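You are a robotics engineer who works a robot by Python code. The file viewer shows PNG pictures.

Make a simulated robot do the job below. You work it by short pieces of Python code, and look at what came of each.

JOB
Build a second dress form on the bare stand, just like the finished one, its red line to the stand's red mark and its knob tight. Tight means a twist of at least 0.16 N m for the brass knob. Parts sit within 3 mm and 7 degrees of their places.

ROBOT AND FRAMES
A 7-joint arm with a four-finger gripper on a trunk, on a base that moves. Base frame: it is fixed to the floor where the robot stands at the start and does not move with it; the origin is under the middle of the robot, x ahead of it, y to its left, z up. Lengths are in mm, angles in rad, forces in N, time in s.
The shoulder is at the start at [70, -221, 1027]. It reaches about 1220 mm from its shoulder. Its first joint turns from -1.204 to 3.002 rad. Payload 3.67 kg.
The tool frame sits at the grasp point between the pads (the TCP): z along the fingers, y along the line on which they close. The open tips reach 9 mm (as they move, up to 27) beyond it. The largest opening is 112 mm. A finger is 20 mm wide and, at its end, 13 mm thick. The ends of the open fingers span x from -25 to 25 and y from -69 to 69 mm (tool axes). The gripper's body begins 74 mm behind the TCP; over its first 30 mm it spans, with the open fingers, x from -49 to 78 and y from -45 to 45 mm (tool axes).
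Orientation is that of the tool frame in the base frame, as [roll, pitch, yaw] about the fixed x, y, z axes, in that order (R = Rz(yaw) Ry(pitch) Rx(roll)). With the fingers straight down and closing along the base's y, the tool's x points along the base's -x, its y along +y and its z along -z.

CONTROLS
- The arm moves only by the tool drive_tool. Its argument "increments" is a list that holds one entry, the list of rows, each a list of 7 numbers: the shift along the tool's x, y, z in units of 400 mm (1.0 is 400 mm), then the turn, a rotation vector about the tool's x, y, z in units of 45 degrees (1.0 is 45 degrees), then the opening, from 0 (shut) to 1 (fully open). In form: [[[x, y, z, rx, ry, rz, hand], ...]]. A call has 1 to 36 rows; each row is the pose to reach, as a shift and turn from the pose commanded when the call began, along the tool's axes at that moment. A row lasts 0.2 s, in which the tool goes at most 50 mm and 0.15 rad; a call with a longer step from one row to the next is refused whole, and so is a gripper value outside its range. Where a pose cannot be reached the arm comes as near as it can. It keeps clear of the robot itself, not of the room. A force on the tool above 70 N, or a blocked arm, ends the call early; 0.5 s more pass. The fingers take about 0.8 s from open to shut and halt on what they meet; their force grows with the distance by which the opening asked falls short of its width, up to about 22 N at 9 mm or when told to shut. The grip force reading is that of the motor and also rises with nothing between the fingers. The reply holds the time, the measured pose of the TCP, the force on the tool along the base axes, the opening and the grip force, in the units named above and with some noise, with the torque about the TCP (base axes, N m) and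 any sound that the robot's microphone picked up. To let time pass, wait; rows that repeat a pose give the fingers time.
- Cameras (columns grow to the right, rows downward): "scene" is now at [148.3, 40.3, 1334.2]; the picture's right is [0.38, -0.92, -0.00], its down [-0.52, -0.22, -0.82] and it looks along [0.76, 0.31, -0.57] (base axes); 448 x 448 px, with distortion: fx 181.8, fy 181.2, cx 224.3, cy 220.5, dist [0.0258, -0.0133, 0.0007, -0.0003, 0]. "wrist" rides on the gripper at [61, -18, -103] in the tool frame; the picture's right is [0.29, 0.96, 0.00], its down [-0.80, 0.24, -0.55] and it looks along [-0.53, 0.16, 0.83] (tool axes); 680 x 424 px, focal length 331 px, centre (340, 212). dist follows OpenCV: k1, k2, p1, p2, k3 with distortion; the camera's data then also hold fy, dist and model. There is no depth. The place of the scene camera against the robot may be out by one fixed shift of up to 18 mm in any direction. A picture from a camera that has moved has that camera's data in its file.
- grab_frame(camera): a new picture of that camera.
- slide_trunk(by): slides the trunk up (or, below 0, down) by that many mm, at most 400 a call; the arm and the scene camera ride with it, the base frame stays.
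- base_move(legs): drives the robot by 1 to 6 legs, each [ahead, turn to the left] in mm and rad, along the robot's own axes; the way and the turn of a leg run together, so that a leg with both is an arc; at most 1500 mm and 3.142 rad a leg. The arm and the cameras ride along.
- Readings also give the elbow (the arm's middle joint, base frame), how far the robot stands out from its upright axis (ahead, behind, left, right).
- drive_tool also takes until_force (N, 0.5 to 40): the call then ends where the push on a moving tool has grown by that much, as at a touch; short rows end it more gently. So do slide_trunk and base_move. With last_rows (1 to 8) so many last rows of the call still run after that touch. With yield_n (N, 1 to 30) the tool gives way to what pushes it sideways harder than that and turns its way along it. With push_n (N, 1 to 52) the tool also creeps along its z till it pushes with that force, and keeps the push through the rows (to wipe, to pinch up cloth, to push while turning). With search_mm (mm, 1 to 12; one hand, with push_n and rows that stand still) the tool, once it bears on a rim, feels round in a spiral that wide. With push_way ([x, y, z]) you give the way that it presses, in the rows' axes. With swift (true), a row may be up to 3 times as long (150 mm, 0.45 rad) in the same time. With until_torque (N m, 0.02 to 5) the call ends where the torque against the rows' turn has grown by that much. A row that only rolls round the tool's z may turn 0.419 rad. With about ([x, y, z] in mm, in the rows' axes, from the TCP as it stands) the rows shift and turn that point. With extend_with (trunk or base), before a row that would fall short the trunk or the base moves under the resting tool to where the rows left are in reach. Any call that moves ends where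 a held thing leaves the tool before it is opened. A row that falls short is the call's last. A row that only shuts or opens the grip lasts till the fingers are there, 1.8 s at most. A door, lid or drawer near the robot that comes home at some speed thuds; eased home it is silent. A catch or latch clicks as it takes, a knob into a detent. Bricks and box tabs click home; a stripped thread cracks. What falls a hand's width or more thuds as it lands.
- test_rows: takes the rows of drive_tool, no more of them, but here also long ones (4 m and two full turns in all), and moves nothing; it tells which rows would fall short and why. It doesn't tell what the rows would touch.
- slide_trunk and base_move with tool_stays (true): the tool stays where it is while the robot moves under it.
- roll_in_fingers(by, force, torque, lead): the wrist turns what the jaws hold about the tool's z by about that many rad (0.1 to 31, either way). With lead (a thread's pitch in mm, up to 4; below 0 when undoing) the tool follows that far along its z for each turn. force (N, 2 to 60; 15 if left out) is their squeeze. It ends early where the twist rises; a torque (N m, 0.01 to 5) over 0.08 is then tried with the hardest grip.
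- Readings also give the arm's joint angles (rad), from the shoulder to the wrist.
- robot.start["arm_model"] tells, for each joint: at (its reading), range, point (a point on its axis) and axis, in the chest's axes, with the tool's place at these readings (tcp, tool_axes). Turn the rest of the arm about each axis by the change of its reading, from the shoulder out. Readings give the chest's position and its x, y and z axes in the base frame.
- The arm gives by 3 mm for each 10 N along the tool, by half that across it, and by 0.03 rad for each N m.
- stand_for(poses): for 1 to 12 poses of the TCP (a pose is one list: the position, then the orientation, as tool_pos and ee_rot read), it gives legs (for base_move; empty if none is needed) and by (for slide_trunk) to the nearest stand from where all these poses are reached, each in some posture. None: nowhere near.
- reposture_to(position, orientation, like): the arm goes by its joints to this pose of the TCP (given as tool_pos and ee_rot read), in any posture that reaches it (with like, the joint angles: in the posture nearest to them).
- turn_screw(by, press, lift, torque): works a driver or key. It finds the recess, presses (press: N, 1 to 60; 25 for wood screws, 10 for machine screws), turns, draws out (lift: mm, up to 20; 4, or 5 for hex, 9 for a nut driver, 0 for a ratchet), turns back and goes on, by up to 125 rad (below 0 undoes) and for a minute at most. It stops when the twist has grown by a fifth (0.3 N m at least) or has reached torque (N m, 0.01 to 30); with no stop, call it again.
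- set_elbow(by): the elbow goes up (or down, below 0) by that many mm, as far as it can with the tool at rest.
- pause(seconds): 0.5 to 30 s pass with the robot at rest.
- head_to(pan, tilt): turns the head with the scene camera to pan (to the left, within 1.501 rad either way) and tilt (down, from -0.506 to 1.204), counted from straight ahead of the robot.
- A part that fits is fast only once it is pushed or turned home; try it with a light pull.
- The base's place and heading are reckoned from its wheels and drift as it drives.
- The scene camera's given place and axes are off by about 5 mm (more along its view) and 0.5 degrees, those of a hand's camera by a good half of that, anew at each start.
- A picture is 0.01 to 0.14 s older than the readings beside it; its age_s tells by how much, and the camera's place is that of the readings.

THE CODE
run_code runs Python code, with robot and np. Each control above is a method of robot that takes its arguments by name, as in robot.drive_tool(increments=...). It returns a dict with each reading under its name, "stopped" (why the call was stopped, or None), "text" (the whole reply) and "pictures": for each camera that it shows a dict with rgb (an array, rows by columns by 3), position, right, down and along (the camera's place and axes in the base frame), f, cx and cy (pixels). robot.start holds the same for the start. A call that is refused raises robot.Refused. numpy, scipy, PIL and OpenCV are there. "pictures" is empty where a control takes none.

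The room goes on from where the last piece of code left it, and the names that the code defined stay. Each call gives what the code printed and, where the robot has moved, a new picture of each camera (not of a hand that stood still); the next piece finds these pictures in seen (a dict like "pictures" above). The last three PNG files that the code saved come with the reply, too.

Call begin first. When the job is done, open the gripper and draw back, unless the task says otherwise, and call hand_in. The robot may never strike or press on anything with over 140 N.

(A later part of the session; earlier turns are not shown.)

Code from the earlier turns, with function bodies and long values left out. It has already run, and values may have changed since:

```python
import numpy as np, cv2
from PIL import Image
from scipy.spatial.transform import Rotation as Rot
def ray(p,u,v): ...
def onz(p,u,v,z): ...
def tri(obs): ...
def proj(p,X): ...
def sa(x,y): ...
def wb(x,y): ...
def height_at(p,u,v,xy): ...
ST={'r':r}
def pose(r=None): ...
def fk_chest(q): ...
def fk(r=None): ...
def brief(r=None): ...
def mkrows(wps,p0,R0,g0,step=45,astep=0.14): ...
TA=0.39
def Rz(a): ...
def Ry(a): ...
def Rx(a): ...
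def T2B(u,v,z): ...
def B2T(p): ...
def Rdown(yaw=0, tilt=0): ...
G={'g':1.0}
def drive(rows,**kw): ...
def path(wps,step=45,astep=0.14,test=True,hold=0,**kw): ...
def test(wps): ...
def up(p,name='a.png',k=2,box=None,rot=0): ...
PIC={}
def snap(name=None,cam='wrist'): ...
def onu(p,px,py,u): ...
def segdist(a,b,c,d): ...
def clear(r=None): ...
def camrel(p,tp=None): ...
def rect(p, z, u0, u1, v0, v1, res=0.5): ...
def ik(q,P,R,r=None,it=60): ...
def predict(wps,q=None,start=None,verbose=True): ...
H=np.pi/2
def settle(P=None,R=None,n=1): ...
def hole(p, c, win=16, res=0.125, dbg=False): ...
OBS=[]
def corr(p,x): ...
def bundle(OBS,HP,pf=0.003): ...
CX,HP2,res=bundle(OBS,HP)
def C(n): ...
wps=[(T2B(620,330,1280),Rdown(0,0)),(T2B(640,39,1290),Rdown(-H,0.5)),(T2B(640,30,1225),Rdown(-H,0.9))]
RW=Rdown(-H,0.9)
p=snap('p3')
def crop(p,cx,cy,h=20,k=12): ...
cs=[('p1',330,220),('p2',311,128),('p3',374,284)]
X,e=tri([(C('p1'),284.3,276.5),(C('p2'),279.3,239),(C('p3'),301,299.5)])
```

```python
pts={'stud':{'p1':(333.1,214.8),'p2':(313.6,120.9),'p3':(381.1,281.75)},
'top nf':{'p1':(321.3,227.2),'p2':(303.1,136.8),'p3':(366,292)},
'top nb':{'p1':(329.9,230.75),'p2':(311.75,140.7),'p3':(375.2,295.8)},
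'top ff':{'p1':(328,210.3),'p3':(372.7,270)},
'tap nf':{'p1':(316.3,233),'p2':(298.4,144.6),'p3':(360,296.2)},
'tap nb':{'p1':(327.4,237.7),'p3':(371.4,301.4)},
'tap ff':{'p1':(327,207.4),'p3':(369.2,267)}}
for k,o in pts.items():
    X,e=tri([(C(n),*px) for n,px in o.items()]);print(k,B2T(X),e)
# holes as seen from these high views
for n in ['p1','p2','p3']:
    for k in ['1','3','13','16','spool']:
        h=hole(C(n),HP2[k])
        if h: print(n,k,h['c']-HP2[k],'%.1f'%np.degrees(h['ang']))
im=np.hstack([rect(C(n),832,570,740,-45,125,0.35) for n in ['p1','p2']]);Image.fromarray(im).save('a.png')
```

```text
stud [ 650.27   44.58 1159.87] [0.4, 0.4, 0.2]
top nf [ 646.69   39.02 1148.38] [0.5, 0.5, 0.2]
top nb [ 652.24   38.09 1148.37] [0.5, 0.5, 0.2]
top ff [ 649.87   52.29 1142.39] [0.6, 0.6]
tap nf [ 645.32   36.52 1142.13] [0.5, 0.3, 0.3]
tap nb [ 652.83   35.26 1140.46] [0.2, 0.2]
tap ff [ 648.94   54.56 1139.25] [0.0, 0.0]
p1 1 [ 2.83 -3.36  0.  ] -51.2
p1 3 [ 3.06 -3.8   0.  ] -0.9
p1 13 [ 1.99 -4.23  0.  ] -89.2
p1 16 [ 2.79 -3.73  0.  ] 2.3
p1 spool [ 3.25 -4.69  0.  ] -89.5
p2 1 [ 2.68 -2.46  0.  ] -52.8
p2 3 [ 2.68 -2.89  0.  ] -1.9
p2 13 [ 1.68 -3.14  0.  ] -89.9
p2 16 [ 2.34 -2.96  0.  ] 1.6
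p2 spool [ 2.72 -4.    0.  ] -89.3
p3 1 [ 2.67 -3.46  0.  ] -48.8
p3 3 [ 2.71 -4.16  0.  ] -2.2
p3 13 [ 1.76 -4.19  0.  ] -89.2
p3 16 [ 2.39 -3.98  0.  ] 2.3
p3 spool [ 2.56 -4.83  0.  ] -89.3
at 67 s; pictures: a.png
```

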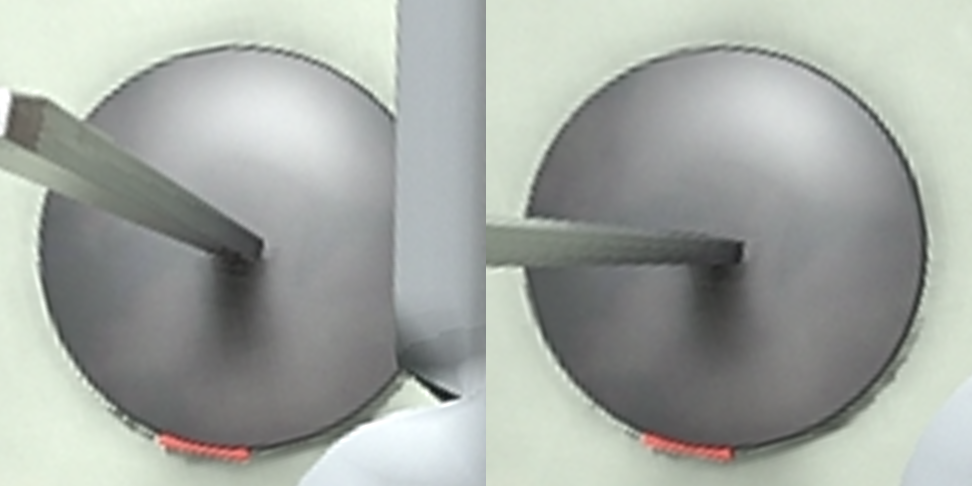

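```python
OBS2=[o for o in OBS]
for n in ['p1','p2','p3']:
    for k in ['1','3','13','16','spool','6','8']:
        try: h=hole(C(n),HP2[k]+[2.5,-3.5,0])
        except Exception as e: h=None
        if h and h['rms']<0.2 and np.linalg.norm(h['c']-HP2[k]-[2.5,-3.5,0])<3: OBS2.append((k,n,proj(C(n),T2B(*h['c']))[0]))
    OBS2.append(('stud',n,np.array(pts['stud'][n])))
HP2['stud']=np.array([650.3,44.6,1159.9])
CX2,HP3,res=bundle(OBS2,HP2)
for k,v in HP3.items():print(k,v)
for n in sorted({n for _,n,_ in OBS2}): print(n,np.mean([r_ for (k,m,q),r_ in zip(OBS2,res) if m==n],0))
a,b=camrel(corr(PIC['l1'],CX2));print(a,b.T.round(4).tolist())
for n in PIC:
    a,b=camrel(PIC[n]);print(n,a,b[:,2].round(4).tolist())
```

```text
cam [ 1.62  0.15 -1.88] [-3.06  8.08 -7.7   1.65] sd [0.4 0.6 0.9] [1.42 1.11 1.34 2.71] rms px 0.44145172095367047
1 [641.34 362.31 845.16]
13 [744.98 229.75 845.28]
15 [813.48 499.15 839.84]
16 [782.55 292.63 838.37]
3 [781.21 382.97 842.75]
6 [623.1  508.31 844.81]
8 [733.33 500.21 847.53]
cap [852.77 322.04 832.55]
spool [841.88 270.75 878.45]
stud [ 651.39   43.87 1159.59]
l1 [0.64 0.51]
l2 [0.18 0.41]
l3 [0.45 0.2 ]
l4 [-0.15 -0.13]
l5 [0.09 0.26]
l6 [-0.26 -0.42]
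l7 [-0.78 -0.74]
p1 [-0.05 -0.31]
p2 [0.04 0.39]
p3 [-0.08 -0.32]
[  61.54  -19.   -102.84] [[0.2979, 0.9546, -0.0027], [-0.7935, 0.246, -0.5566], [-0.5306, 0.168, 0.8309]]
r1 [  61.17  -18.44 -101.01] [-0.5301, 0.1581, 0.833]
f1 [  62.47  -18.11 -103.06] [-0.5296, 0.1569, 0.8336]
f2 [  62.91  -18.91 -104.1 ] [-0.5302, 0.1579, 0.833]
f3 [  61.19  -18.03 -102.26] [-0.5296, 0.1623, 0.8325]
f4 [  62.25  -17.6  -103.22] [-0.5311, 0.1585, 0.8323]
l1 [  60.2   -20.28 -101.19] [-0.5305, 0.1595, 0.8326]
l2 [  61.08  -20.5  -102.95] [-0.5303, 0.1618, 0.8323]
l3 [  60.98  -17.89 -101.37] [-0.5296, 0.1575, 0.8335]
l4 [  58.98  -18.29 -101.42] [-0.5322, 0.159, 0.8315]
l5 [  60.2   -17.9  -103.42] [-0.5303, 0.1591, 0.8328]
l6 [  61.02  -18.61 -102.53] [-0.5295, 0.1587, 0.8334]
l7 [  61.19  -18.33 -103.99] [-0.5316, 0.1591, 0.8319]
p1 [  59.43  -18.88 -103.11] [-0.5302, 0.1602, 0.8326]
p2 [  61.14  -17.91 -102.5 ] [-0.5306, 0.1584, 0.8327]
p3 [  61.27  -18.53 -101.9 ] [-0.533, 0.1605, 0.8307]
at 67 s; pictures: none, as the robot has not moved
```

```python
def hole_px(p,k):
    h=hole(corr(p,CX2),HP3[k]);return h['c'][:2]-HP3[k][:2]
for i in range(6):
    d=[0,10/400,0] if i%2==0 else [0,-10/400,0]
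    drive([d+[0,0,0,1.0]]);a1=ST['r']['tool_pos'];settle();p=snap()
    print(a1,ST['r']['tool_pos'],ST['r']['ee_rot'],p['position'],p['along'].round(4).tolist(),p['right'].round(4).tolist(),hole_px(p,'16'),B2T(fk()[1]).round(1))
```

```text
[550.7, 293.8, 1213.1] [550.7, 293.9, 1212.8] [-3.137, -0.899, 1.959] [ 549.2  246.4 1323.6] [0.0213, 0.3552, -0.9345] [0.8175, 0.532, 0.2209] [-1.62 -0.43] [ 619.7   62.2 1213.2]
[540.2, 288.6, 1214.3] [540.5, 288.8, 1214.1] [-3.137, -0.899, 1.959] [ 540.7  241.8 1324. ] [0.0218, 0.3578, -0.9335] [0.8168, 0.532, 0.223] [0.26 0.35] [ 609.4   62.7 1214.1]
[550.0, 292.2, 1213.3] [549.8, 292.6, 1212.9] [-3.137, -0.899, 1.958] [ 548.8  245.1 1324. ] [0.0215, 0.358, -0.9335] [0.8167, 0.5324, 0.223] [-0.85  0.29] [ 618.5   62.8 1213.9]
[540.9, 289.2, 1214.9] [541.2, 289.5, 1214.9] [-3.137, -0.899, 1.958] [ 539.4  241.6 1325. ] [0.0213, 0.3575, -0.9337] [0.8178, 0.531, 0.2219] [-1.06  0.29] [ 609.1   62.7 1214.5]
[550.4, 291.5, 1213.7] [549.9, 293.2, 1213.8] [-3.137, -0.9, 1.958] [ 550.2  245.9 1325.3] [0.0215, 0.3569, -0.9339] [0.8172, 0.532, 0.2221] [-0.28  0.15] [ 620.6   61.8 1214.4]
[540.4, 287.7, 1214.5] [540.7, 288.0, 1214.3] [-3.137, -0.9, 1.958] [ 541.7  241.5 1325.8] [0.0211, 0.3564, -0.9341] [0.8156, 0.5342, 0.2223] [-0.76  0.21] [ 611.    61.6 1214.9]
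at 74 s; pictures: scene, wrist
```

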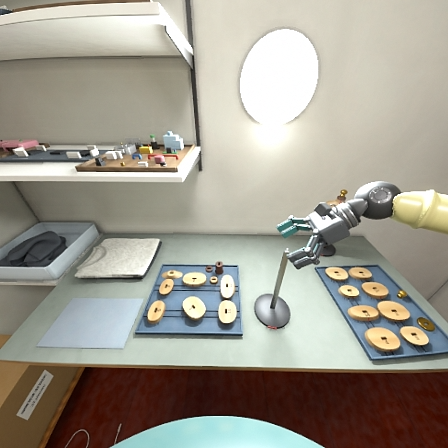

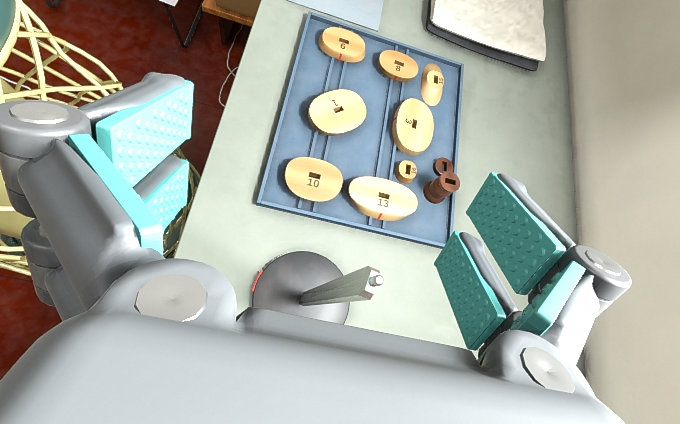

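```python
CX=CX2.copy();HP=HP3;POST=np.array([651.4,43.9])
CAMP=np.array([61.54,-19.0,-102.84]);CAMR=np.array([[0.2979,0.9546,-0.0027],[-0.7935,0.246,-0.5566],[-0.5306,0.168,0.8309]]).T
# average over all pictures
aa=[camrel(C(n)) for n in PIC];CAMP=np.mean([a for a,b in aa],0);CAMR=Rot.from_matrix([b for a,b in aa]).mean().as_matrix();print(CAMP,CAMR.T.round(4).tolist())
TC=dict(position=CAMP,right=CAMR[:,0],down=CAMR[:,1],along=CAMR[:,2],f=331.1*(1+CX[6]),cx=340.,cy=212.)
path([(T2B(560,-100,1280),RW)]);settle()
ims=[]
for g in [90,70,50,30]:
    G['g']=g/112;drive([[0,0,0,0,0,0,g/112]]*3);settle();p=snap('g%d'%g);print(g,ST['r']['opening'],ST['r']['finger_force']);ims.append(p['rgb'][0:330,60:600])
Image.fromarray(np.vstack([np.hstack(ims[:2]),np.hstack(ims[2:])])).resize((1620,990),Image.LANCZOS).save('a.png')
def ony(px,py,y):
    o,d=ray(TC,px,py);return o+d*(y-o[1])/d[1]
for n,px,y in [('L up tip out',(192.5,82),-56),('L up tip in',(191,137),-56),('L low tip in',(187.5,160),-56),('L low tip out',(187,203),-56),('R up tip out',(493,173),56),('R up tip in',(467,212),56),('R low in',(454,232),56),('R low out',(435,263),56),('R up base out',(566,250),56),('R low base out',(470,350),56)]:
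    print(n,ony(*px,y))
```

```text
[  62.38  -17.26 -104.18] [[0.2988, 0.9543, -0.0017], [-0.7932, 0.2473, -0.5564], [-0.5306, 0.1676, 0.8309]]
90 90.0 0.0
70 69.8 0.2
50 49.9 0.1
30 30.2 0.1
L up tip out [ 23.77 -56.    10.78]
L up tip in [  3.06 -56.    12.81]
L low tip in [ -5.56 -56.    10.66]
L low tip out [-27.33 -56.    13.25]
R up tip out [24.47 56.    9.17]
R up tip in [ 5.18 56.    9.92]
R low in [-5.88 56.   10.14]
R low out [-24.34  56.     9.73]
R up base out [ 26.2   56.   -37.87]
R low base out [-22.12  56.   -36.14]
at 82 s; pictures: scene, wrist, a.png
```

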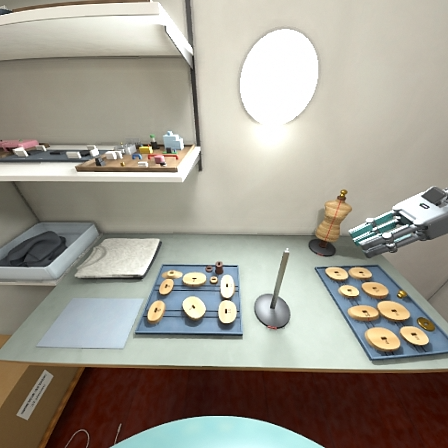

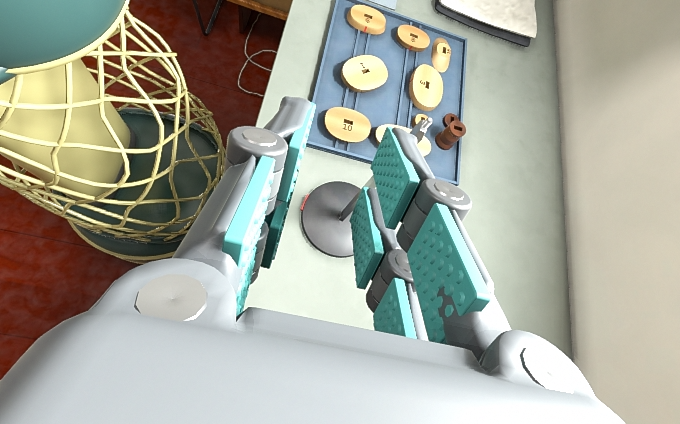

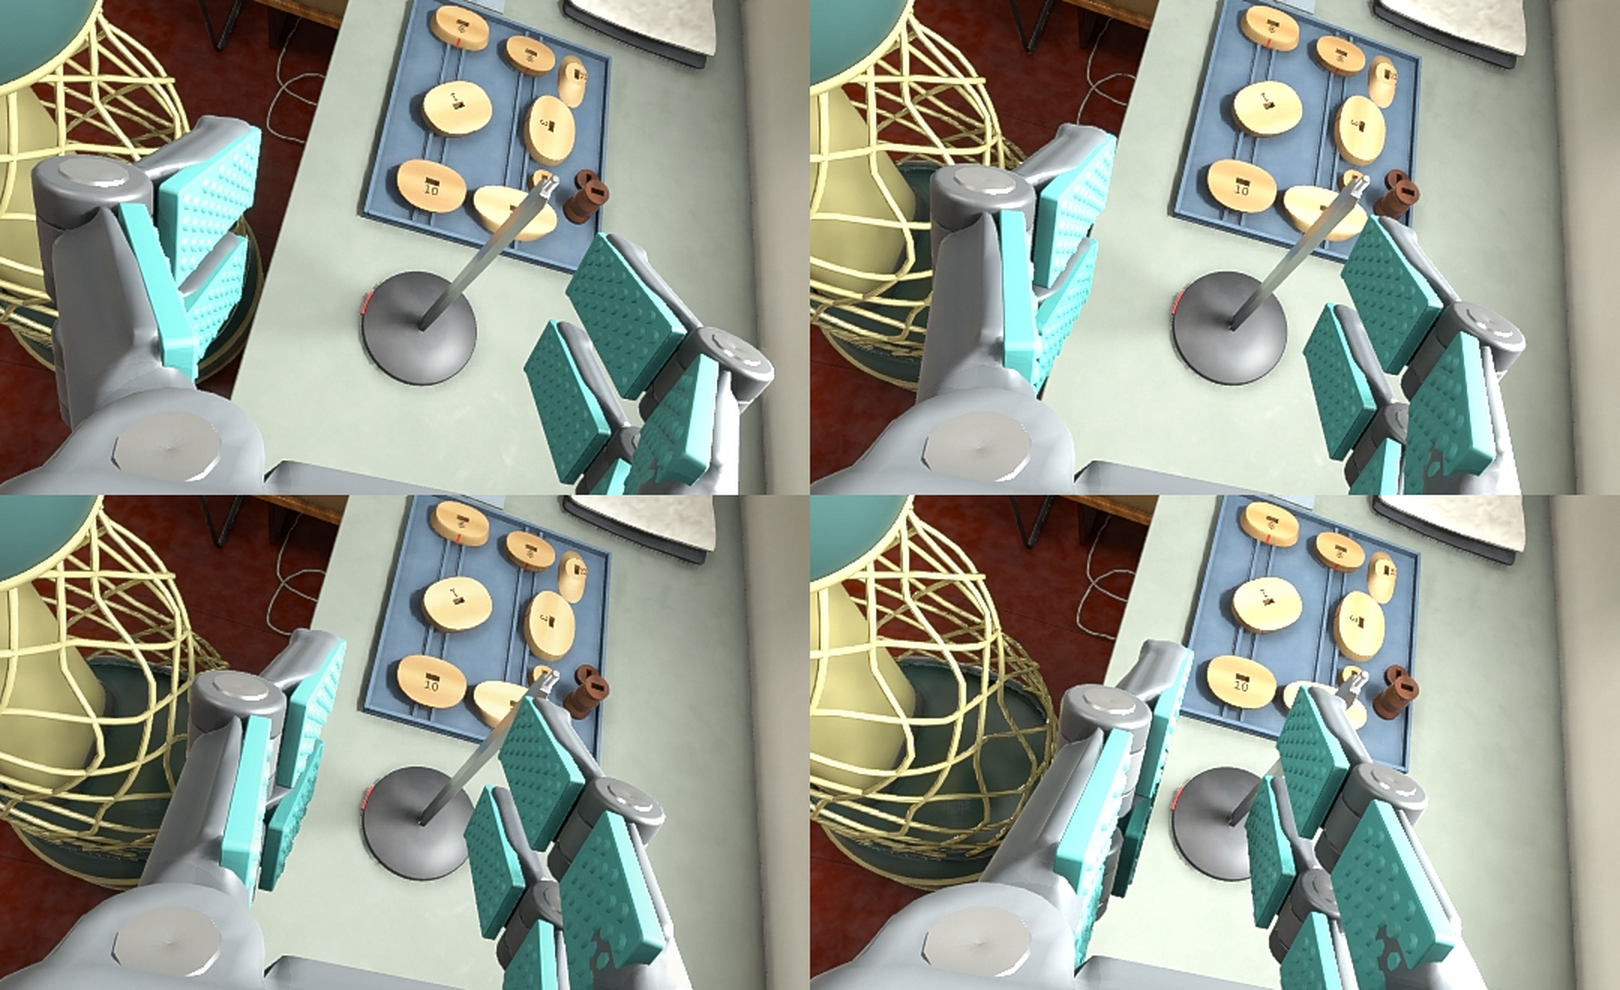

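```python
def onx(px,py,x):
    o,d=ray(TC,px,py);return o+d*(x-o[0])/d[0]
for g,a,b in [(112,(493,173),(435,263)),(90,(460,156.7),(409.3,246)),(70,(439.3,145.3),(388.7,234.7)),(50,(412,134.7),(368.7,224.7)),(30,(388,128.7),(350.7,216.7))]:
    print(g,ony(*a,g/2),ony(*b,g/2),onx(*a,25),onx(*b,-25))
im=rect(C('p3'),845,540,900,160,580,0.4);Image.fromarray(im).save('a.png')
# side view of the gripper
ST['r']=robot.head_to(pan=-0.55,tilt=0.35)
p=snap('sg','scene');up(p,'b.png',5,(140,130,340,300))
```

```text
112 [24.47 56.    9.17] [-24.34  56.     9.73] [25.   54.98  7.59] [-25.    56.56  10.6 ]
90 [24.07 45.   17.66] [-24.81  45.    18.55] [25.   43.49 14.7 ] [-25.    45.14  18.82]
70 [25.92 35.   17.83] [-24.7   35.    23.39] [25.   36.31 20.89] [-25.    35.18  23.82]
50 [24.95 25.   23.77] [-24.71  25.    27.55] [25.   24.95 23.61] [-25.    25.14  27.99]
30 [24.22 15.   24.32] [-22.65  15.    27.3 ] [25.   14.34 21.71] [-25.    15.89  30.93]
at 83 s; pictures: scene, wrist, a.png, b.png
```

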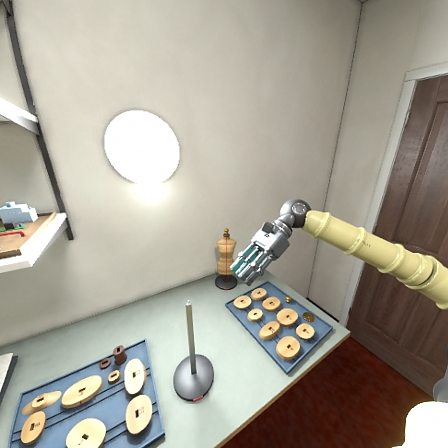

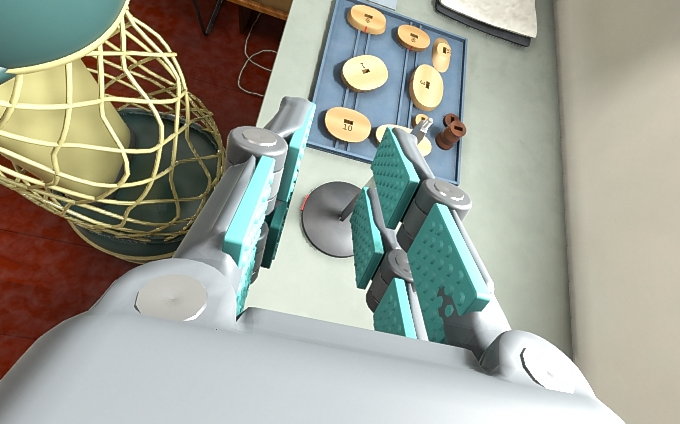

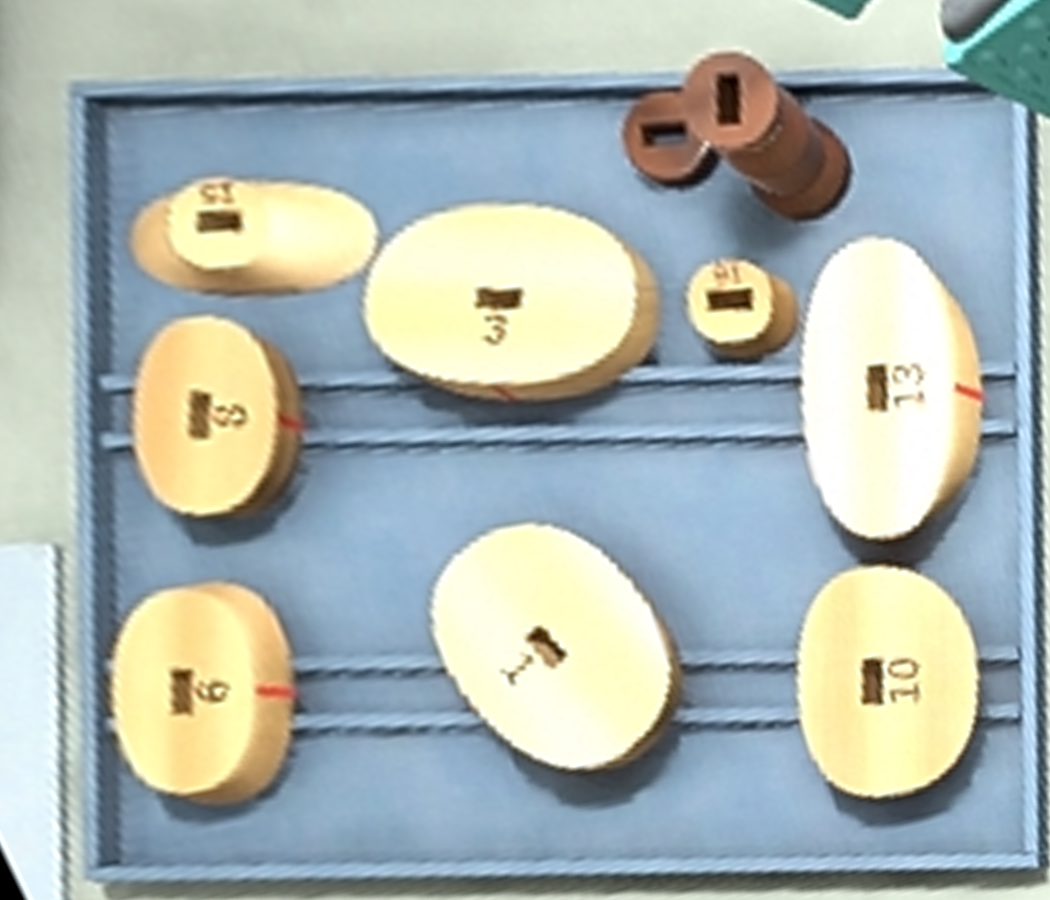

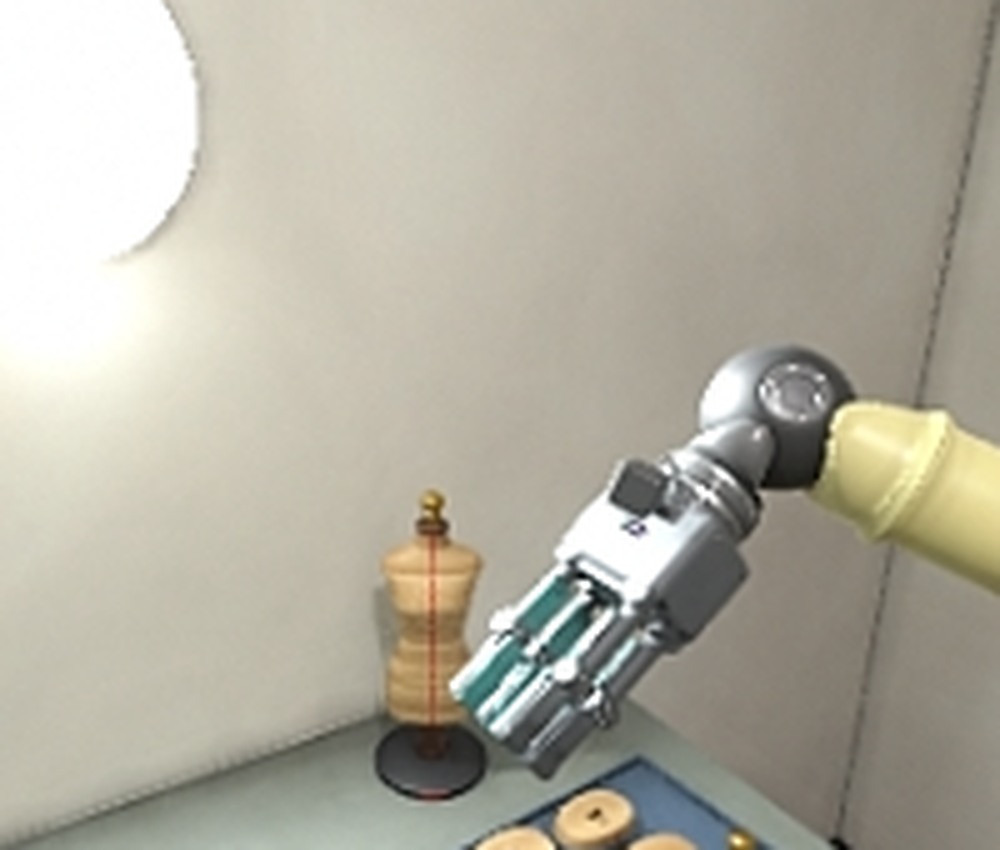

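```python
def tip(g): return 27-(55-np.sqrt(55**2-((g-30)/2)**2))
ST['r']=robot.head_to(pan=-0.35,tilt=0.65)
G['g']=1.0
wps=[(T2B(620,-400,1030),Rdown(-H,0.6)),(T2B(780,-400,1030),Rdown(-H,0.6)),(T2B(640,-500,1000),Rdown(-H,0.5)),(T2B(600,-440,1000),Rdown(0,0.0))]
predict(wps)
for i,w in enumerate(wps):
    path([w]);settle();snap('R%d'%i);clear()
    if i<3: up(PIC['R%d'%i],'abc'[i]+'.png',1)
brief()
```

```text
pred q [ 2.44  1.75  0.77  1.71  2.04  1.62 -1.49] err 0.000 elbow [ 140. -509. 1177.] wrist [ 620. -525. 1213.] min post dist [509. 420. 211.]
  pred q [ 2.25  1.28  0.59  1.35  2.44  1.36 -1.74] err 0.000 elbow [ 315. -480. 1331.] wrist [ 780. -525. 1213.] min post dist [497. 420. 211.]
  pred q [ 2.55  1.68  0.61  1.48  1.97  1.63 -1.68] err 0.000 elbow [ 168. -511. 1199.] wrist [ 640. -606. 1194.] min post dist [497. 420. 211.]
  pred q [ 2.52  1.81  0.73  1.92  1.42  1.73 -2.93] err 0.000 elbow [ 128. -504. 1150.] wrist [ 600. -440. 1222.] min post dist [497. 420. 211.]
  T: tcp [ 623.93 -402.22 1033.5 ] elbow [ 145.89 -533.16 1169.83] wrist [ 624.97 -526.99 1216.63] post dist upper 510 fore 573 hand 447
  T: tcp [ 776.99 -405.99 1025.7 ] elbow [ 309.3  -493.28 1319.45] wrist [ 775.85 -530.3  1206.72] post dist upper 500 fore 568 hand 465
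  T: tcp [ 639.47 -486.99 1009.  ] elbow [ 161.21 -540.23 1180.5 ] wrist [ 639.2  -591.91 1205.18] post dist upper 510 fore 634 hand 531
  T: tcp [ 600.53 -438.11  997.9 ] elbow [ 128.13 -506.77 1161.21] wrist [ 601.05 -439.31 1220.78] post dist upper 509 fore 488 hand 485
t 96.4 pos [722.0, -176.9, 997.9] rot [3.139, -0.002, -2.751] F [-0.4, 0.8, -0.2] M [0.0, 0.0, 0.01] open 111.9 ff 0.1 
  q [2.456, 1.794, 0.78, 1.918, 1.436, 1.705, -2.925] elbow [309.5, -419.8, 1161.4] chest [-18.0, 237.1, 1248.1] stopped None
   ['mean force: [0.25, 0.37, 0.04]']
at 96 s; pictures: scene, wrist, a.png, b.png, c.png
```

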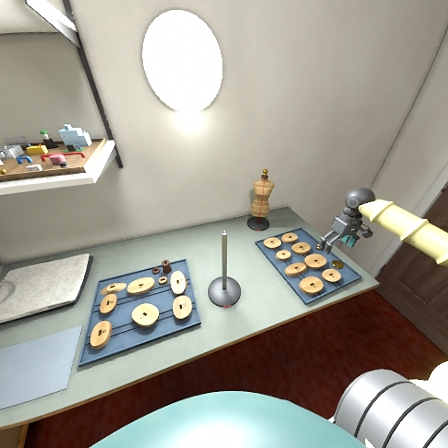

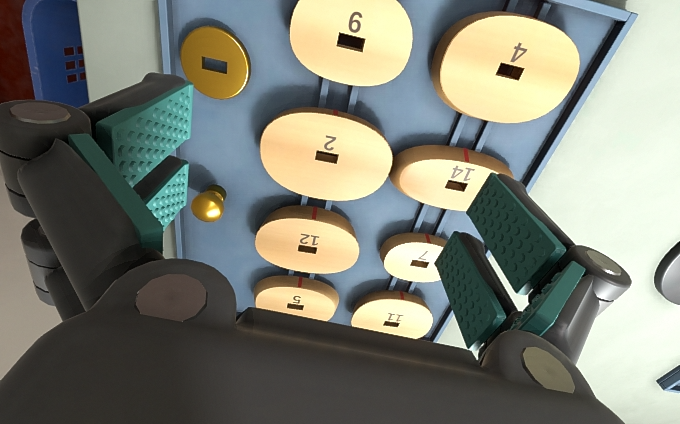

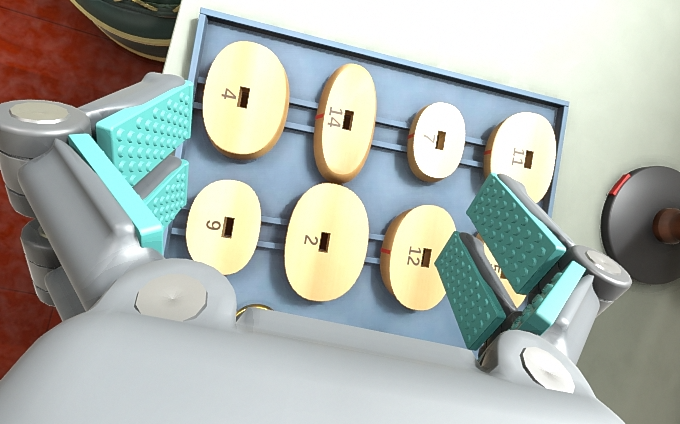

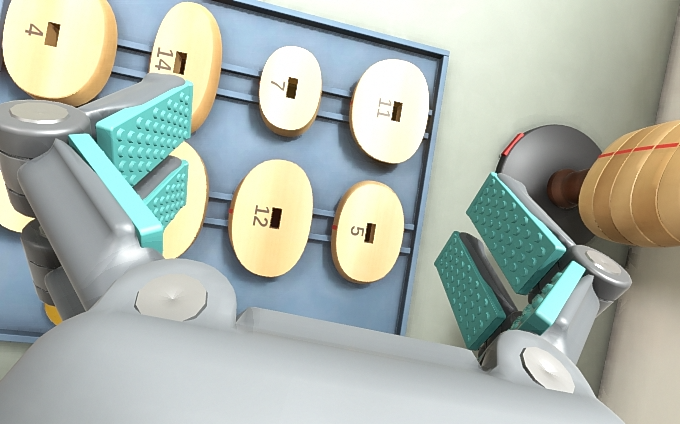

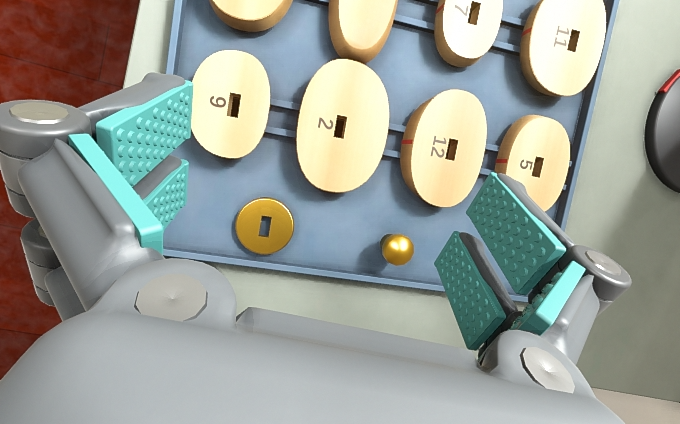

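```python
man={'4':{'R0':(243,97),'R1':(51,33),'R3':(509,71)},'14':{'R0':(348,120),'R1':(180,63),'R3':(455,186)},
'7':{'R0':(440,139),'R1':(291,87),'R2':(473,13)},'11':{'R0':(528,159),'R1':(397,111),'R2':(573,40),'R3':(393,323)},
'9':{'R0':(228,227),'R2':(234,104),'R3':(350,42)},'2':{'R0':(324,241),'R2':(341,126),'R3':(326,156)},
'12':{'R0':(426,257),'R1':(275,218),'R2':(451,149),'R3':(307,249)},'5':{'R1':(370,233),'R2':(538,166),'R3':(296,306)},
'plate':{'R2':(265,226),'R3':(214,65)}}
ANG={}
for k,o in man.items():
    X,e=tri([(C(n),*px) for n,px in o.items()]);z=B2T(X)[2];ob=[];an=[]
    for n,px in o.items():
        h=hole(C(n),B2T(onz(C(n),*px,z)))
        if h: q=proj(C(n),T2B(*h['c']))[0];ob.append((C(n),*q));an.append(np.degrees(h['ang']));OBS2.append((k,n,q))
    if len(ob)>1: X,e=tri(ob)
    HP[k]=B2T(X);ANG[k]=np.radians(np.median(an));print(k,HP[k],e,np.round(an,1))
print('knob',B2T(tri([(C('R2'),398,250),(C('R3'),207,207)])[0]))
for n,px in [('rim BL',{'R0':(570,102),'R1':(450,50)}),('rim FL',{'R0':(202,9),'R3':(636,14)})]:
    X,e=tri([(C(m),*q) for m,q in px.items()]);print(n,B2T(X),e)
Image.fromarray(np.hstack([rect(C('R2'),845,480,920,-600,-300,0.5),rect(C('R0'),845,480,920,-480,-180,0.5)])).save('a.png')
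```

```text
4 [ 547.39 -323.29  843.21] [0.7, 1.4, 1.0] [5.8 5.1 5.1]
14 [ 644.35 -314.68  843.76] [0.7, 1.4, 0.8] [4.9 5.3 5.1]
7 [ 739.23 -306.01  843.3 ] [0.7, 1.3, 0.6] [4.8 5.2 5.2]
11 [ 838.32 -297.34  844.71] [0.7, 1.5, 0.5, 0.5] [5.3 5.1 5.2 5.2]
9 [ 563.85 -439.88  845.36] [0.1, 0.3, 0.3] [6.  5.5 5.1]
2 [ 651.31 -432.    845.85] [0.0, 0.3, 0.3] [5.5 5.2 5.3]
12 [ 754.39 -422.97  844.63] [0.2, 1.1, 0.5, 0.6] [5.2 5.3 5.1 5.3]
5 [ 841.45 -415.27  845.27] [1.0, 0.5, 0.6] [4.8 5.  5.2]
plate [ 610.76 -532.34  831.67] [0.3, 0.3] [5.  5.1]
knob [ 730.63 -522.38  847.6 ]
rim BL [ 880.01 -217.69  833.64] [0.7, 0.7]
rim FL [ 489.04 -252.81  831.33] [0.5, 0.5]
at 96 s; pictures: a.png
```

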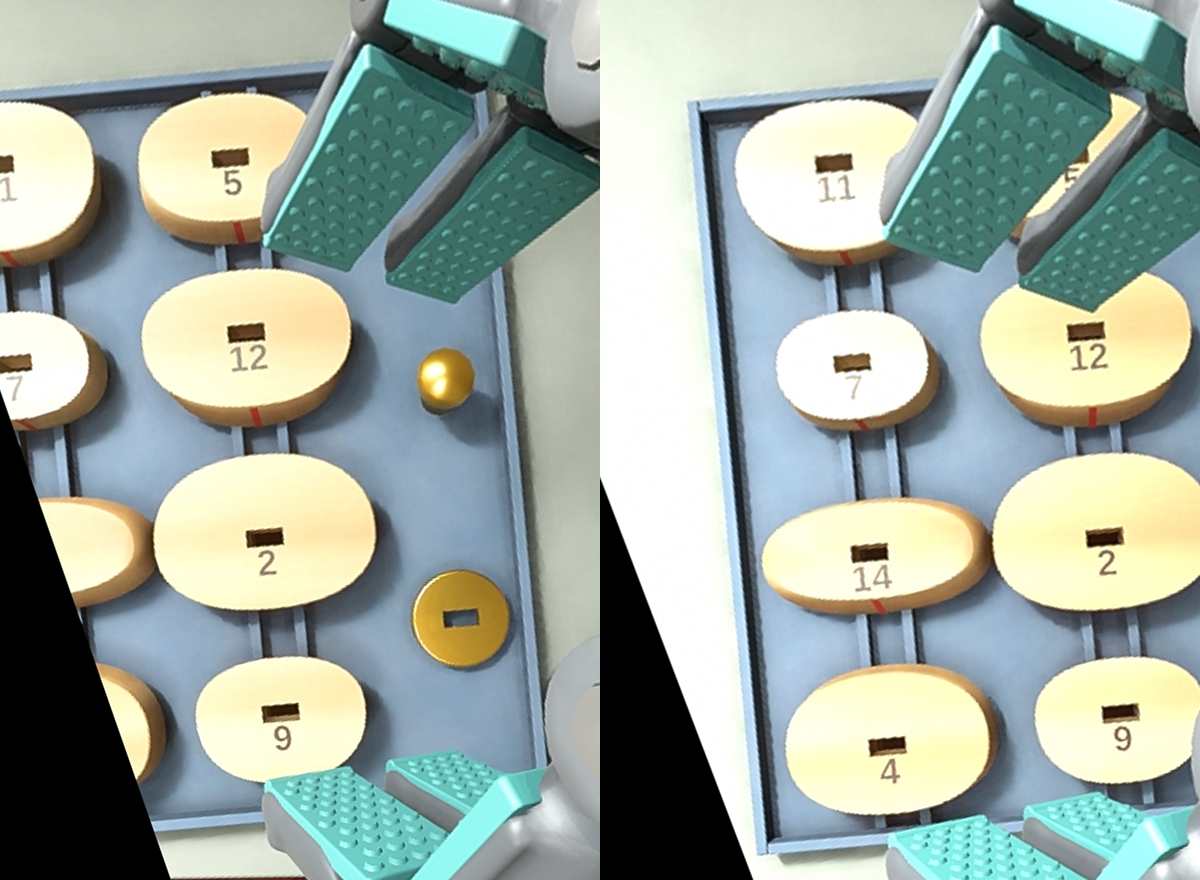

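```python
TH=0.9
def err(P,R):
    p,Rm=pose();return B2T(p-P),Rz(-TA)@Rot.from_matrix(Rm@R.T).as_rotvec()
def goto(P,R,g=None,tol=1.6,atol=0.006,n=2,via=(),quiet=False,**kw):
    if g is not None: G['g0']=G['g'];gg=g/112
    else: gg=G['g']
    r=path([(w[0],w[1],w[2]/112 if len(w)>2 else gg) for w in via]+[(P,R,gg)],hold=1,**kw)
    for i in range(n+1):
        if r['stopped']: print('STOPPED',r['stopped']);brief();return False
        e,a=err(P,R)
        if not quiet: print('  goto',B2T(P).round(1),'err',e.round(1),(a*1000).round())
        if (np.linalg.norm(e)<tol and np.linalg.norm(a)<atol) or i==n: break
        r=path([(P,R,gg)],hold=1)
    return True
def rel(dT,n=None,step=45,rot=None,hold=0,g=None,**kw):
    # shift in table axes from the commanded pose
    _,R0=pose();d=R0.T@T2B(*dT);n=n or max(1,int(np.ceil(np.linalg.norm(d)/step)))
    rv=np.zeros(3) if rot is None else R0.T@T2B(*rot)
    if g is not None:G['g']=g/112
    rows=[[float(x) for x in list(d*k/n/400)+list(rv*k/n/(np.pi/4))+[G['g']]] for k in range(1,n+1)]
    return drive(rows+[rows[-1]]*hold,**kw)
def apex(g,th=TH):
    # offset (forward, up) of the lowest pad corner from the TCP
    return -25*np.cos(th)+tip(g)*np.sin(th), -25*np.sin(th)-tip(g)*np.cos(th)
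def Ftab(r=None):
    r=r or ST['r'];return B2T(r.get('mean force',r['wrist_force']))
def st(tag=''):
    r=ST['r'];p,R=pose()
    print(tag,'t',r['t'],'T',B2T(p).round(1),'F',Ftab().round(1),'M',B2T(r['moment']).round(2),'open',r['opening'],'ff',r['finger_force'],'| stop:',r['stopped'],[ (k,r[k]) for k in r if 'sound' in k or 'heard' in k])
Rr=Rdown(-H+np.radians(5.2),TH)
print(apex(30))
goto(T2B(672,-520,890),Rr,g=30,via=[(T2B(672,-520,980),Rr)]);brief();clear()
```

```text
(np.float64(5.6095773531754425), np.float64(-36.36664188399503))
  goto [ 672. -520.  890.] err [-1.5 -6.9 -1.2] [ 6. -3.  1.]
  goto [ 672. -520.  890.] err [ 0.7 -0.  -0.4] [-1. -1.  5.]
t 102.0 pos [819.9, -225.2, 889.6] rot [3.14, -0.899, 2.058] F [0.4, 0.8, 0.6] M [0.0, 0.0, -0.01] open 30.4 ff 0.1 
  q [2.014, 1.353, 0.518, 1.147, 2.721, 1.529, -2.218] elbow [460.7, -344.0, 1275.7] chest [-2.7, 200.6, 1249.0] stopped None
   ["joints allow a turn about the tool's z of: [5.236, -0.698]"]
  T: tcp [ 672.71 -520.01  889.6 ] elbow [ 296.11 -532.95 1253.68] wrist [ 688.01 -694.56 1025.58] post dist upper 508 fore 669 hand 566
at 102 s; pictures: scene, wrist
```

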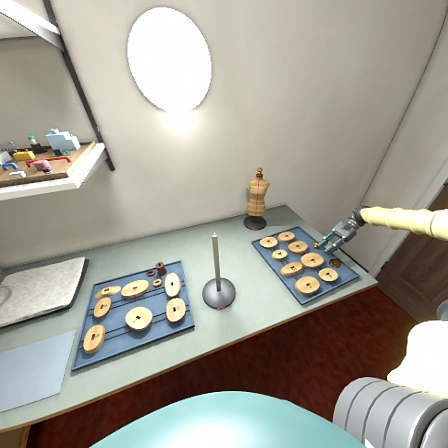

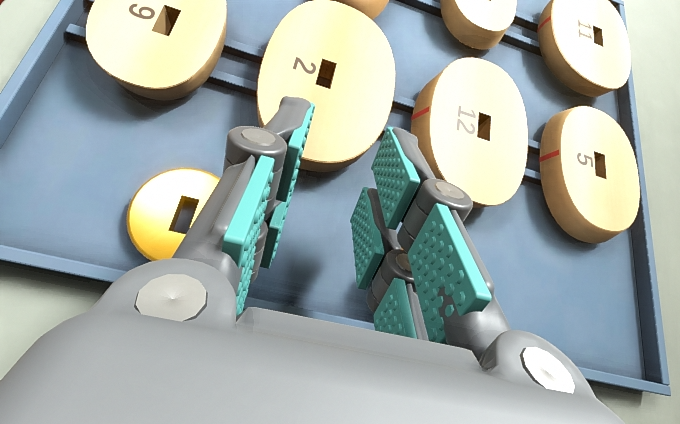

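```python
print(ST['r']['chest axes'])
rel((0,0,-18),hold=1);settle();st();snap('t0')
rel((0,0,-20),n=25,until_force=2.0);st();print(ST['r']['text'])
settle();st();p=snap('t1')
rel((0,0,25));st()
```

```text
[[0.9133, 0.4073, -0.0002], [-0.4071, 0.9128, 0.031], [0.0129, -0.0283, 0.9995]]
 t 103.4 T [ 673.3 -521.8  869.4] F [0.2 0.1 0.2] M [ 0.    0.01 -0.02] open 30.4 ff 0.1 | stop: None []
 t 106.2 T [ 672.9 -520.6  863.5] F [0.1 0.4 0.4] M [ 0.04 -0.01  0.03] open 30.4 ff 0.0 | stop: stopped in row 11: the force on the tool changed by as much as was asked; the commanded pose now lies on the row's line, as far along as the tool got []
t: 106.2
tool_pos: [820.3, -225.7, 863.5]
ee_rot: [3.14, -0.9, 2.056]
wrist_force: [-0.1, 0.4, 0.4]
moment: [0.04, 0.01, 0.03]
opening: 30.4
finger_force: 0.0
joint angles: [1.916, 1.316, 0.529, 1.101, 2.78, 1.513, -2.283]
elbow: [474.1, -327.0, 1267.0]
joints allow a turn about the tool's z of: [5.236, -0.698]
trunk travel left (down, up): [-695.0, 145.0]
robot x, y, heading: [-16.9, 236.5, 0.419]
stands out: [648.0, 280.0, 301.0, 1007.0]
chest position: [-3.5, 205.0, 1250.3]
chest axes: [[0.9133, 0.4074, -0.0002], [-0.4072, 0.9129, 0.0288], [0.012, -0.0262, 0.9996]]
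head pan, tilt: [-0.353, 0.648]
stopped in row 11: the force on the tool changed by as much as was asked; the commanded pose now lies on the row's line, as far along as the tool got
 t 106.7 T [ 673.5 -521.5  862.3] F [-0.5  0.5  0.2] M [ 0.01 -0.02  0.03] open 30.4 ff 0.1 | stop: None []
 t 107.3 T [ 673.6 -523.3  888. ] F [ 1.5  0.2 -0.9] M [0.   0.01 0.02] open 30.4 ff 0.1 | stop: None []
at 107 s; pictures: scene, wrist
```

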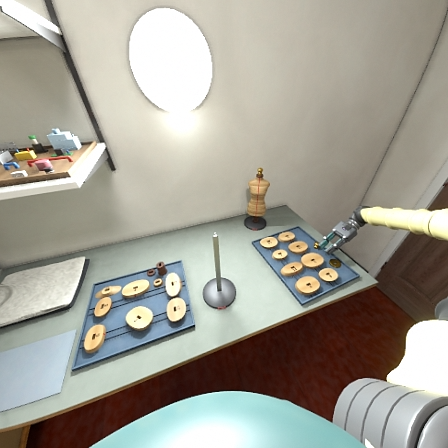

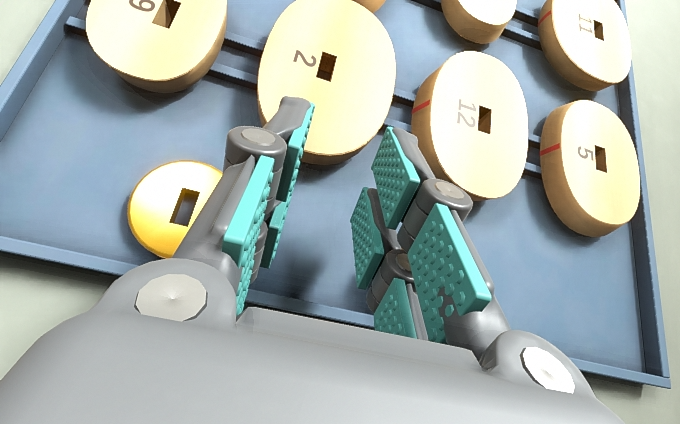

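```python
ZF=826.
PHI=np.radians(-10);RP=Rdown(-H+PHI,TH)
goto(T2B(640,-300,1100),Rr,g=60,via=[(T2B(672,-520,980),Rr)],n=0);brief()
Rs=Rdown(-2*H+np.radians(0.4),TH)
wps=[(T2B(600,-100,1280),RP),(T2B(700,270,1280),Rdown(-2.4,TH)),(T2B(800,271,1100),Rs),(T2B(837,271,950),Rs),(T2B(837,271,868),Rs)]
predict(wps)
def test(wps):
    p0,R0=pose();rows=[]
    for w in wps:
        rows.append([float(x) for x in list(R0.T@(w[0]-p0)/400)+list(Rot.from_matrix(R0.T@w[1]).as_rotvec()/(np.pi/4))+[G['g']]])
    print(robot.test_rows(increments=[rows])['text'])
test(wps)
```

```text
goto [ 640. -300. 1100.] err [ 2.9 -6.3 -7.5] [-2.  5.  0.]
t 110.6 pos [711.1, -38.9, 1092.5] rot [-3.133, -0.898, 2.045] F [0.1, 0.8, -0.5] M [0.01, 0.03, 0.04] open 60.2 ff 0.1 
  q [2.429, 1.637, 0.728, 1.754, 2.412, 1.525, -1.499] elbow [360.2, -403.9, 1227.6] chest [-13.5, 227.8, 1252.7] stopped None
   ["joints allow a turn about the tool's z of: [4.538, -1.396]"]
  pred q [ 2.59  1.59  0.95  2.19  2.38  1.21 -0.73] err 0.000 elbow [ 195. -523. 1252.] wrist [ 570. -271. 1418.] min post dist [510. 409. 188.]
  pred q [2.56 0.59 0.9  2.29 1.2  0.52 1.3 ] err 0.001 elbow [ 425. -264. 1609.] wrist [ 572.  153. 1418.] min post dist [475. 262. 112.]
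  pred q [2.18 0.3  0.9  2.13 0.88 1.16 2.09] err 0.000 elbow [ 583. -119. 1519.] wrist [ 627.  270. 1238.] min post dist [357. 191. 112.]
  pred q [1.94 0.23 0.79 2.   0.64 1.15 2.21] err 0.000 elbow [ 640.  -86. 1411.] wrist [ 664.  270. 1088.] min post dist [261.  91. 112.]
  pred q [1.81 0.2  0.75 1.93 0.53 1.16 2.28] err 0.000 elbow [ 658.  -69. 1348.] wrist [ 664.  270. 1006.] min post dist [204.  46. 112.]
every row is in reach
at 111 s; pictures: scene, wrist
```

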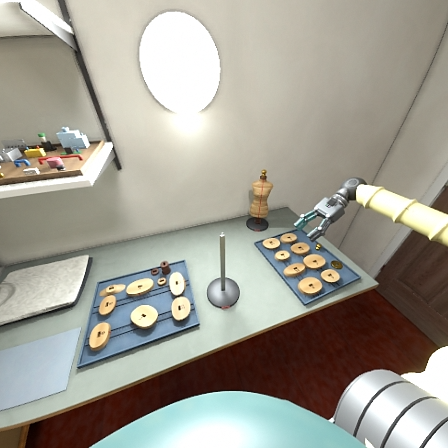

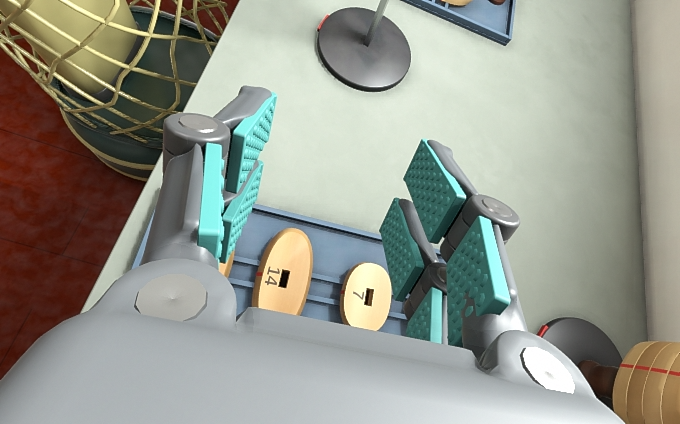

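```python
R_NOM={'chest axes':Rz(0.419).T.tolist(),'chest position':[-18.5,237.5,1250.]}
def postures(P,R,zc=1250,n=60,seed=0):
    rr=dict(R_NOM);rr['chest position']=[-18.5,237.5,zc]
    rng=np.random.default_rng(seed);out=[]
    a=np.array([*POST,840]);b=np.array([*POST,1162])
    for i in range(n):
        q0=np.array([rng.uniform(1.5,2.7),rng.uniform(-0.35,1.0),rng.uniform(-0.5,1.2),1.8,rng.uniform(-2.5,2.5),rng.uniform(0.3,1.6),rng.uniform(-2.5,2.5)])
        q,e,pts,tcp=ik(q0,P,R,rr)
        if e<2e-3 and q[5]>0: out.append((segdist(pts[3],pts[5],a,b),segdist(pts[1],pts[3],a,b),q,pts[3]))
    out.sort(key=lambda t:t[0])
    for i in np.linspace(0,len(out)-1,min(4,len(out))).astype(int):
        o=out[i];print('   fore %.0f upper %.0f'%o[:2],o[2],o[3].round())
for nm,P,R in [('spool front',T2B(837,271,868),Rs),('spool vert',T2B(842,271,875),Rdown(-H,0)),('s1',T2B(641,362,862),Rdown(-H-0.82,TH)),('s3 vert',T2B(781,383,850),Rdown(-H,0)),('s10 vert',T2B(627,232,850),Rdown(0,0)),('s13 vert',T2B(745,230,850),Rdown(0,0))]:
    for zc in (1250,1380):
        print(nm,zc);postures(P,R,zc,n=40)
```

```text
spool front 1250
   fore 4 upper 202 [1.6  0.39 1.02 1.94 0.44 1.29 2.01] [ 647. -147. 1247.]
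   fore 13 upper 201 [1.71 0.32 0.89 1.94 0.48 1.23 2.13] [ 654. -115. 1295.]
   fore 70 upper 219 [1.86 0.17 0.69 1.94 0.54 1.12 2.34] [ 654.  -43. 1371.]
   fore 176 upper 303 [ 2.08 -0.21  0.35  1.94  0.57  0.87  2.82] [ 604.  142. 1466.]
spool front 1380
   fore 7 upper 207 [1.36 0.37 1.04 1.78 0.25 1.26 2.01] [ 636. -138. 1261.]
   fore 35 upper 211 [1.51 0.27 0.84 1.78 0.32 1.2  2.2 ] [ 659.  -89. 1327.]
   fore 72 upper 227 [1.61 0.17 0.7  1.78 0.37 1.15 2.35] [ 668.  -43. 1372.]
   fore 186 upper 326 [ 1.83 -0.26  0.26  1.78  0.48  0.93  2.9 ] [ 637.  165. 1475.]
spool vert 1250
   fore 55 upper 195 [ 1.14  0.39  1.87  1.58  1.17  1.69 -0.44] [ 607. -147. 1054.]
   fore 109 upper 218 [ 1.78  0.3   0.96  1.58  1.8   1.03 -0.39] [ 652. -102. 1335.]
   fore 174 upper 276 [ 2.03  0.03  0.53  1.58  2.33  0.69 -0.63] [ 630.   24. 1451.]
   fore 240 upper 350 [ 2.16 -0.4   0.06  1.58 -2.82  0.56 -1.45] [ 561.  224. 1485.]
spool vert 1380
   fore 36 upper 190 [ 1.01  0.36  1.84  1.46  1.05  1.56 -0.51] [ 580. -132. 1122.]
   fore 139 upper 251 [ 1.63  0.23  0.88  1.46  1.73  0.91 -0.39] [ 665.  -69. 1388.]
   fore 187 upper 300 [ 1.8   0.04  0.55  1.46  2.12  0.65 -0.52] [ 663.   22. 1467.]
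   fore 250 upper 377 [ 1.93 -0.4   0.02  1.46 -2.86  0.45 -1.41] [ 605.  223. 1513.]
s1 1250
   fore 56 upper 197 [1.71 0.3  0.81 2.24 0.07 1.   1.97] [ 656. -108. 1297.]
   fore 61 upper 199 [1.65 0.36 0.87 2.24 0.09 1.   1.87] [ 651. -134. 1266.]
   fore 87 upper 213 [1.86 0.14 0.65 2.24 0.01 0.99 2.25] [ 655.  -29. 1370.]
   fore 207 upper 322 [ 2.1  -0.29  0.38  2.24 -0.12  1.02  2.88] [ 588.  182. 1472.]
s1 1380
   fore 58 upper 204 [ 1.47  0.29  0.77  2.06 -0.12  0.99  1.98] [ 654. -101. 1305.]
   fore 67 upper 208 [ 1.4   0.35  0.86  2.06 -0.1   0.98  1.86] [ 640. -133. 1272.]
   fore 96 upper 237 [ 1.23  0.47  1.06  2.06 -0.07  0.96  1.6 ] [ 600. -185. 1201.]
   fore 204 upper 331 [ 1.82 -0.33  0.27  2.06 -0.16  1.1   2.86] [ 627.  198. 1466.]
s3 vert 1250
   fore 9 upper 113 [ 1.04  0.22  1.91  1.58  1.05  1.76 -0.32] [ 602.  -58. 1000.]
   fore 113 upper 164 [ 1.74  0.13  0.98  1.58  1.77  1.01 -0.2 ] [ 666.  -13. 1320.]
   fore 182 upper 229 [ 1.92 -0.02  0.73  1.58  2.06  0.78 -0.3 ] [ 646.   58. 1400.]
   fore 274 upper 330 [ 2.11 -0.34  0.36  1.58  2.84  0.52 -0.81] [ 579.  205. 1470.]
s3 vert 1380
   fore 7 upper 109 [ 1.15  0.23  1.53  1.45  1.18  1.4  -0.27] [ 621.  -60. 1169.]
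   fore 151 upper 205 [ 1.59  0.06  0.9   1.45  1.68  0.9  -0.2 ] [ 670.   18. 1365.]
   fore 209 upper 267 [ 1.72 -0.07  0.66  1.45  1.95  0.7  -0.27] [ 663.   83. 1429.]
   fore 291 upper 364 [ 1.88 -0.39  0.27  1.45  2.81  0.43 -0.79] [ 608.  227. 1493.]
s10 vert 1250
   fore 25 upper 261 [ 1.7   0.49  1.03  2.11  1.42  1.1  -1.48] [ 628. -195. 1293.]
   fore 42 upper 265 [ 1.83  0.41  0.89  2.11  1.48  0.96 -1.46] [ 633. -160. 1351.]
   fore 137 upper 325 [ 2.15  0.01  0.48  2.11  1.79  0.41 -1.52] [ 602.   30. 1508.]
   fore 188 upper 387 [ 2.29 -0.35  0.24  2.11 -2.85  0.13 -2.98] [ 532.  206. 1543.]
s10 vert 1380
   fore 36 upper 273 [ 1.54  0.43  0.94  1.98  1.25  1.   -1.45] [ 640. -166. 1342.]
   fore 126 upper 327 [ 1.86  0.06  0.49  1.98  1.42  0.49 -1.27] [ 657.   10. 1498.]
   fore 188 upper 403 [ 2.01 -0.38  0.17  1.98 -0.08  0.    0.52] [ 595.  217. 1552.]
   fore 189 upper 407 [ 2.01 -0.4   0.15  1.98 -1.48  0.03  1.94] [ 589.  228. 1551.]
s13 vert 1250
   fore 9 upper 266 [ 0.96  0.51  1.97  1.85  1.08  1.77 -1.93] [ 550. -203.  992.]
   fore 48 upper 252 [ 1.74  0.44  0.99  1.85  1.59  1.04 -1.75] [ 635. -171. 1314.]
   fore 98 upper 278 [ 1.99  0.22  0.64  1.85  1.88  0.7  -1.82] [ 632.  -69. 1432.]
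   fore 132 upper 305 [ 2.1   0.04  0.45  1.85  2.17  0.5  -1.99] [ 616.   17. 1483.]
s13 vert 1380
   fore 5 upper 273 [ 0.86  0.49  1.89  1.73  0.95  1.6  -1.99] [ 522. -197. 1078.]
   fore 70 upper 271 [ 1.59  0.37  0.9   1.73  1.48  0.91 -1.73] [ 650. -137. 1368.]
   fore 122 upper 307 [ 1.8   0.14  0.56  1.73  1.75  0.59 -1.75] [ 662.  -32. 1467.]
   fore 155 upper 340 [ 1.9  -0.06  0.35  1.73  2.09  0.36 -1.92] [ 650.   64. 1513.]
at 111 s; pictures: none, as the robot has not moved
```

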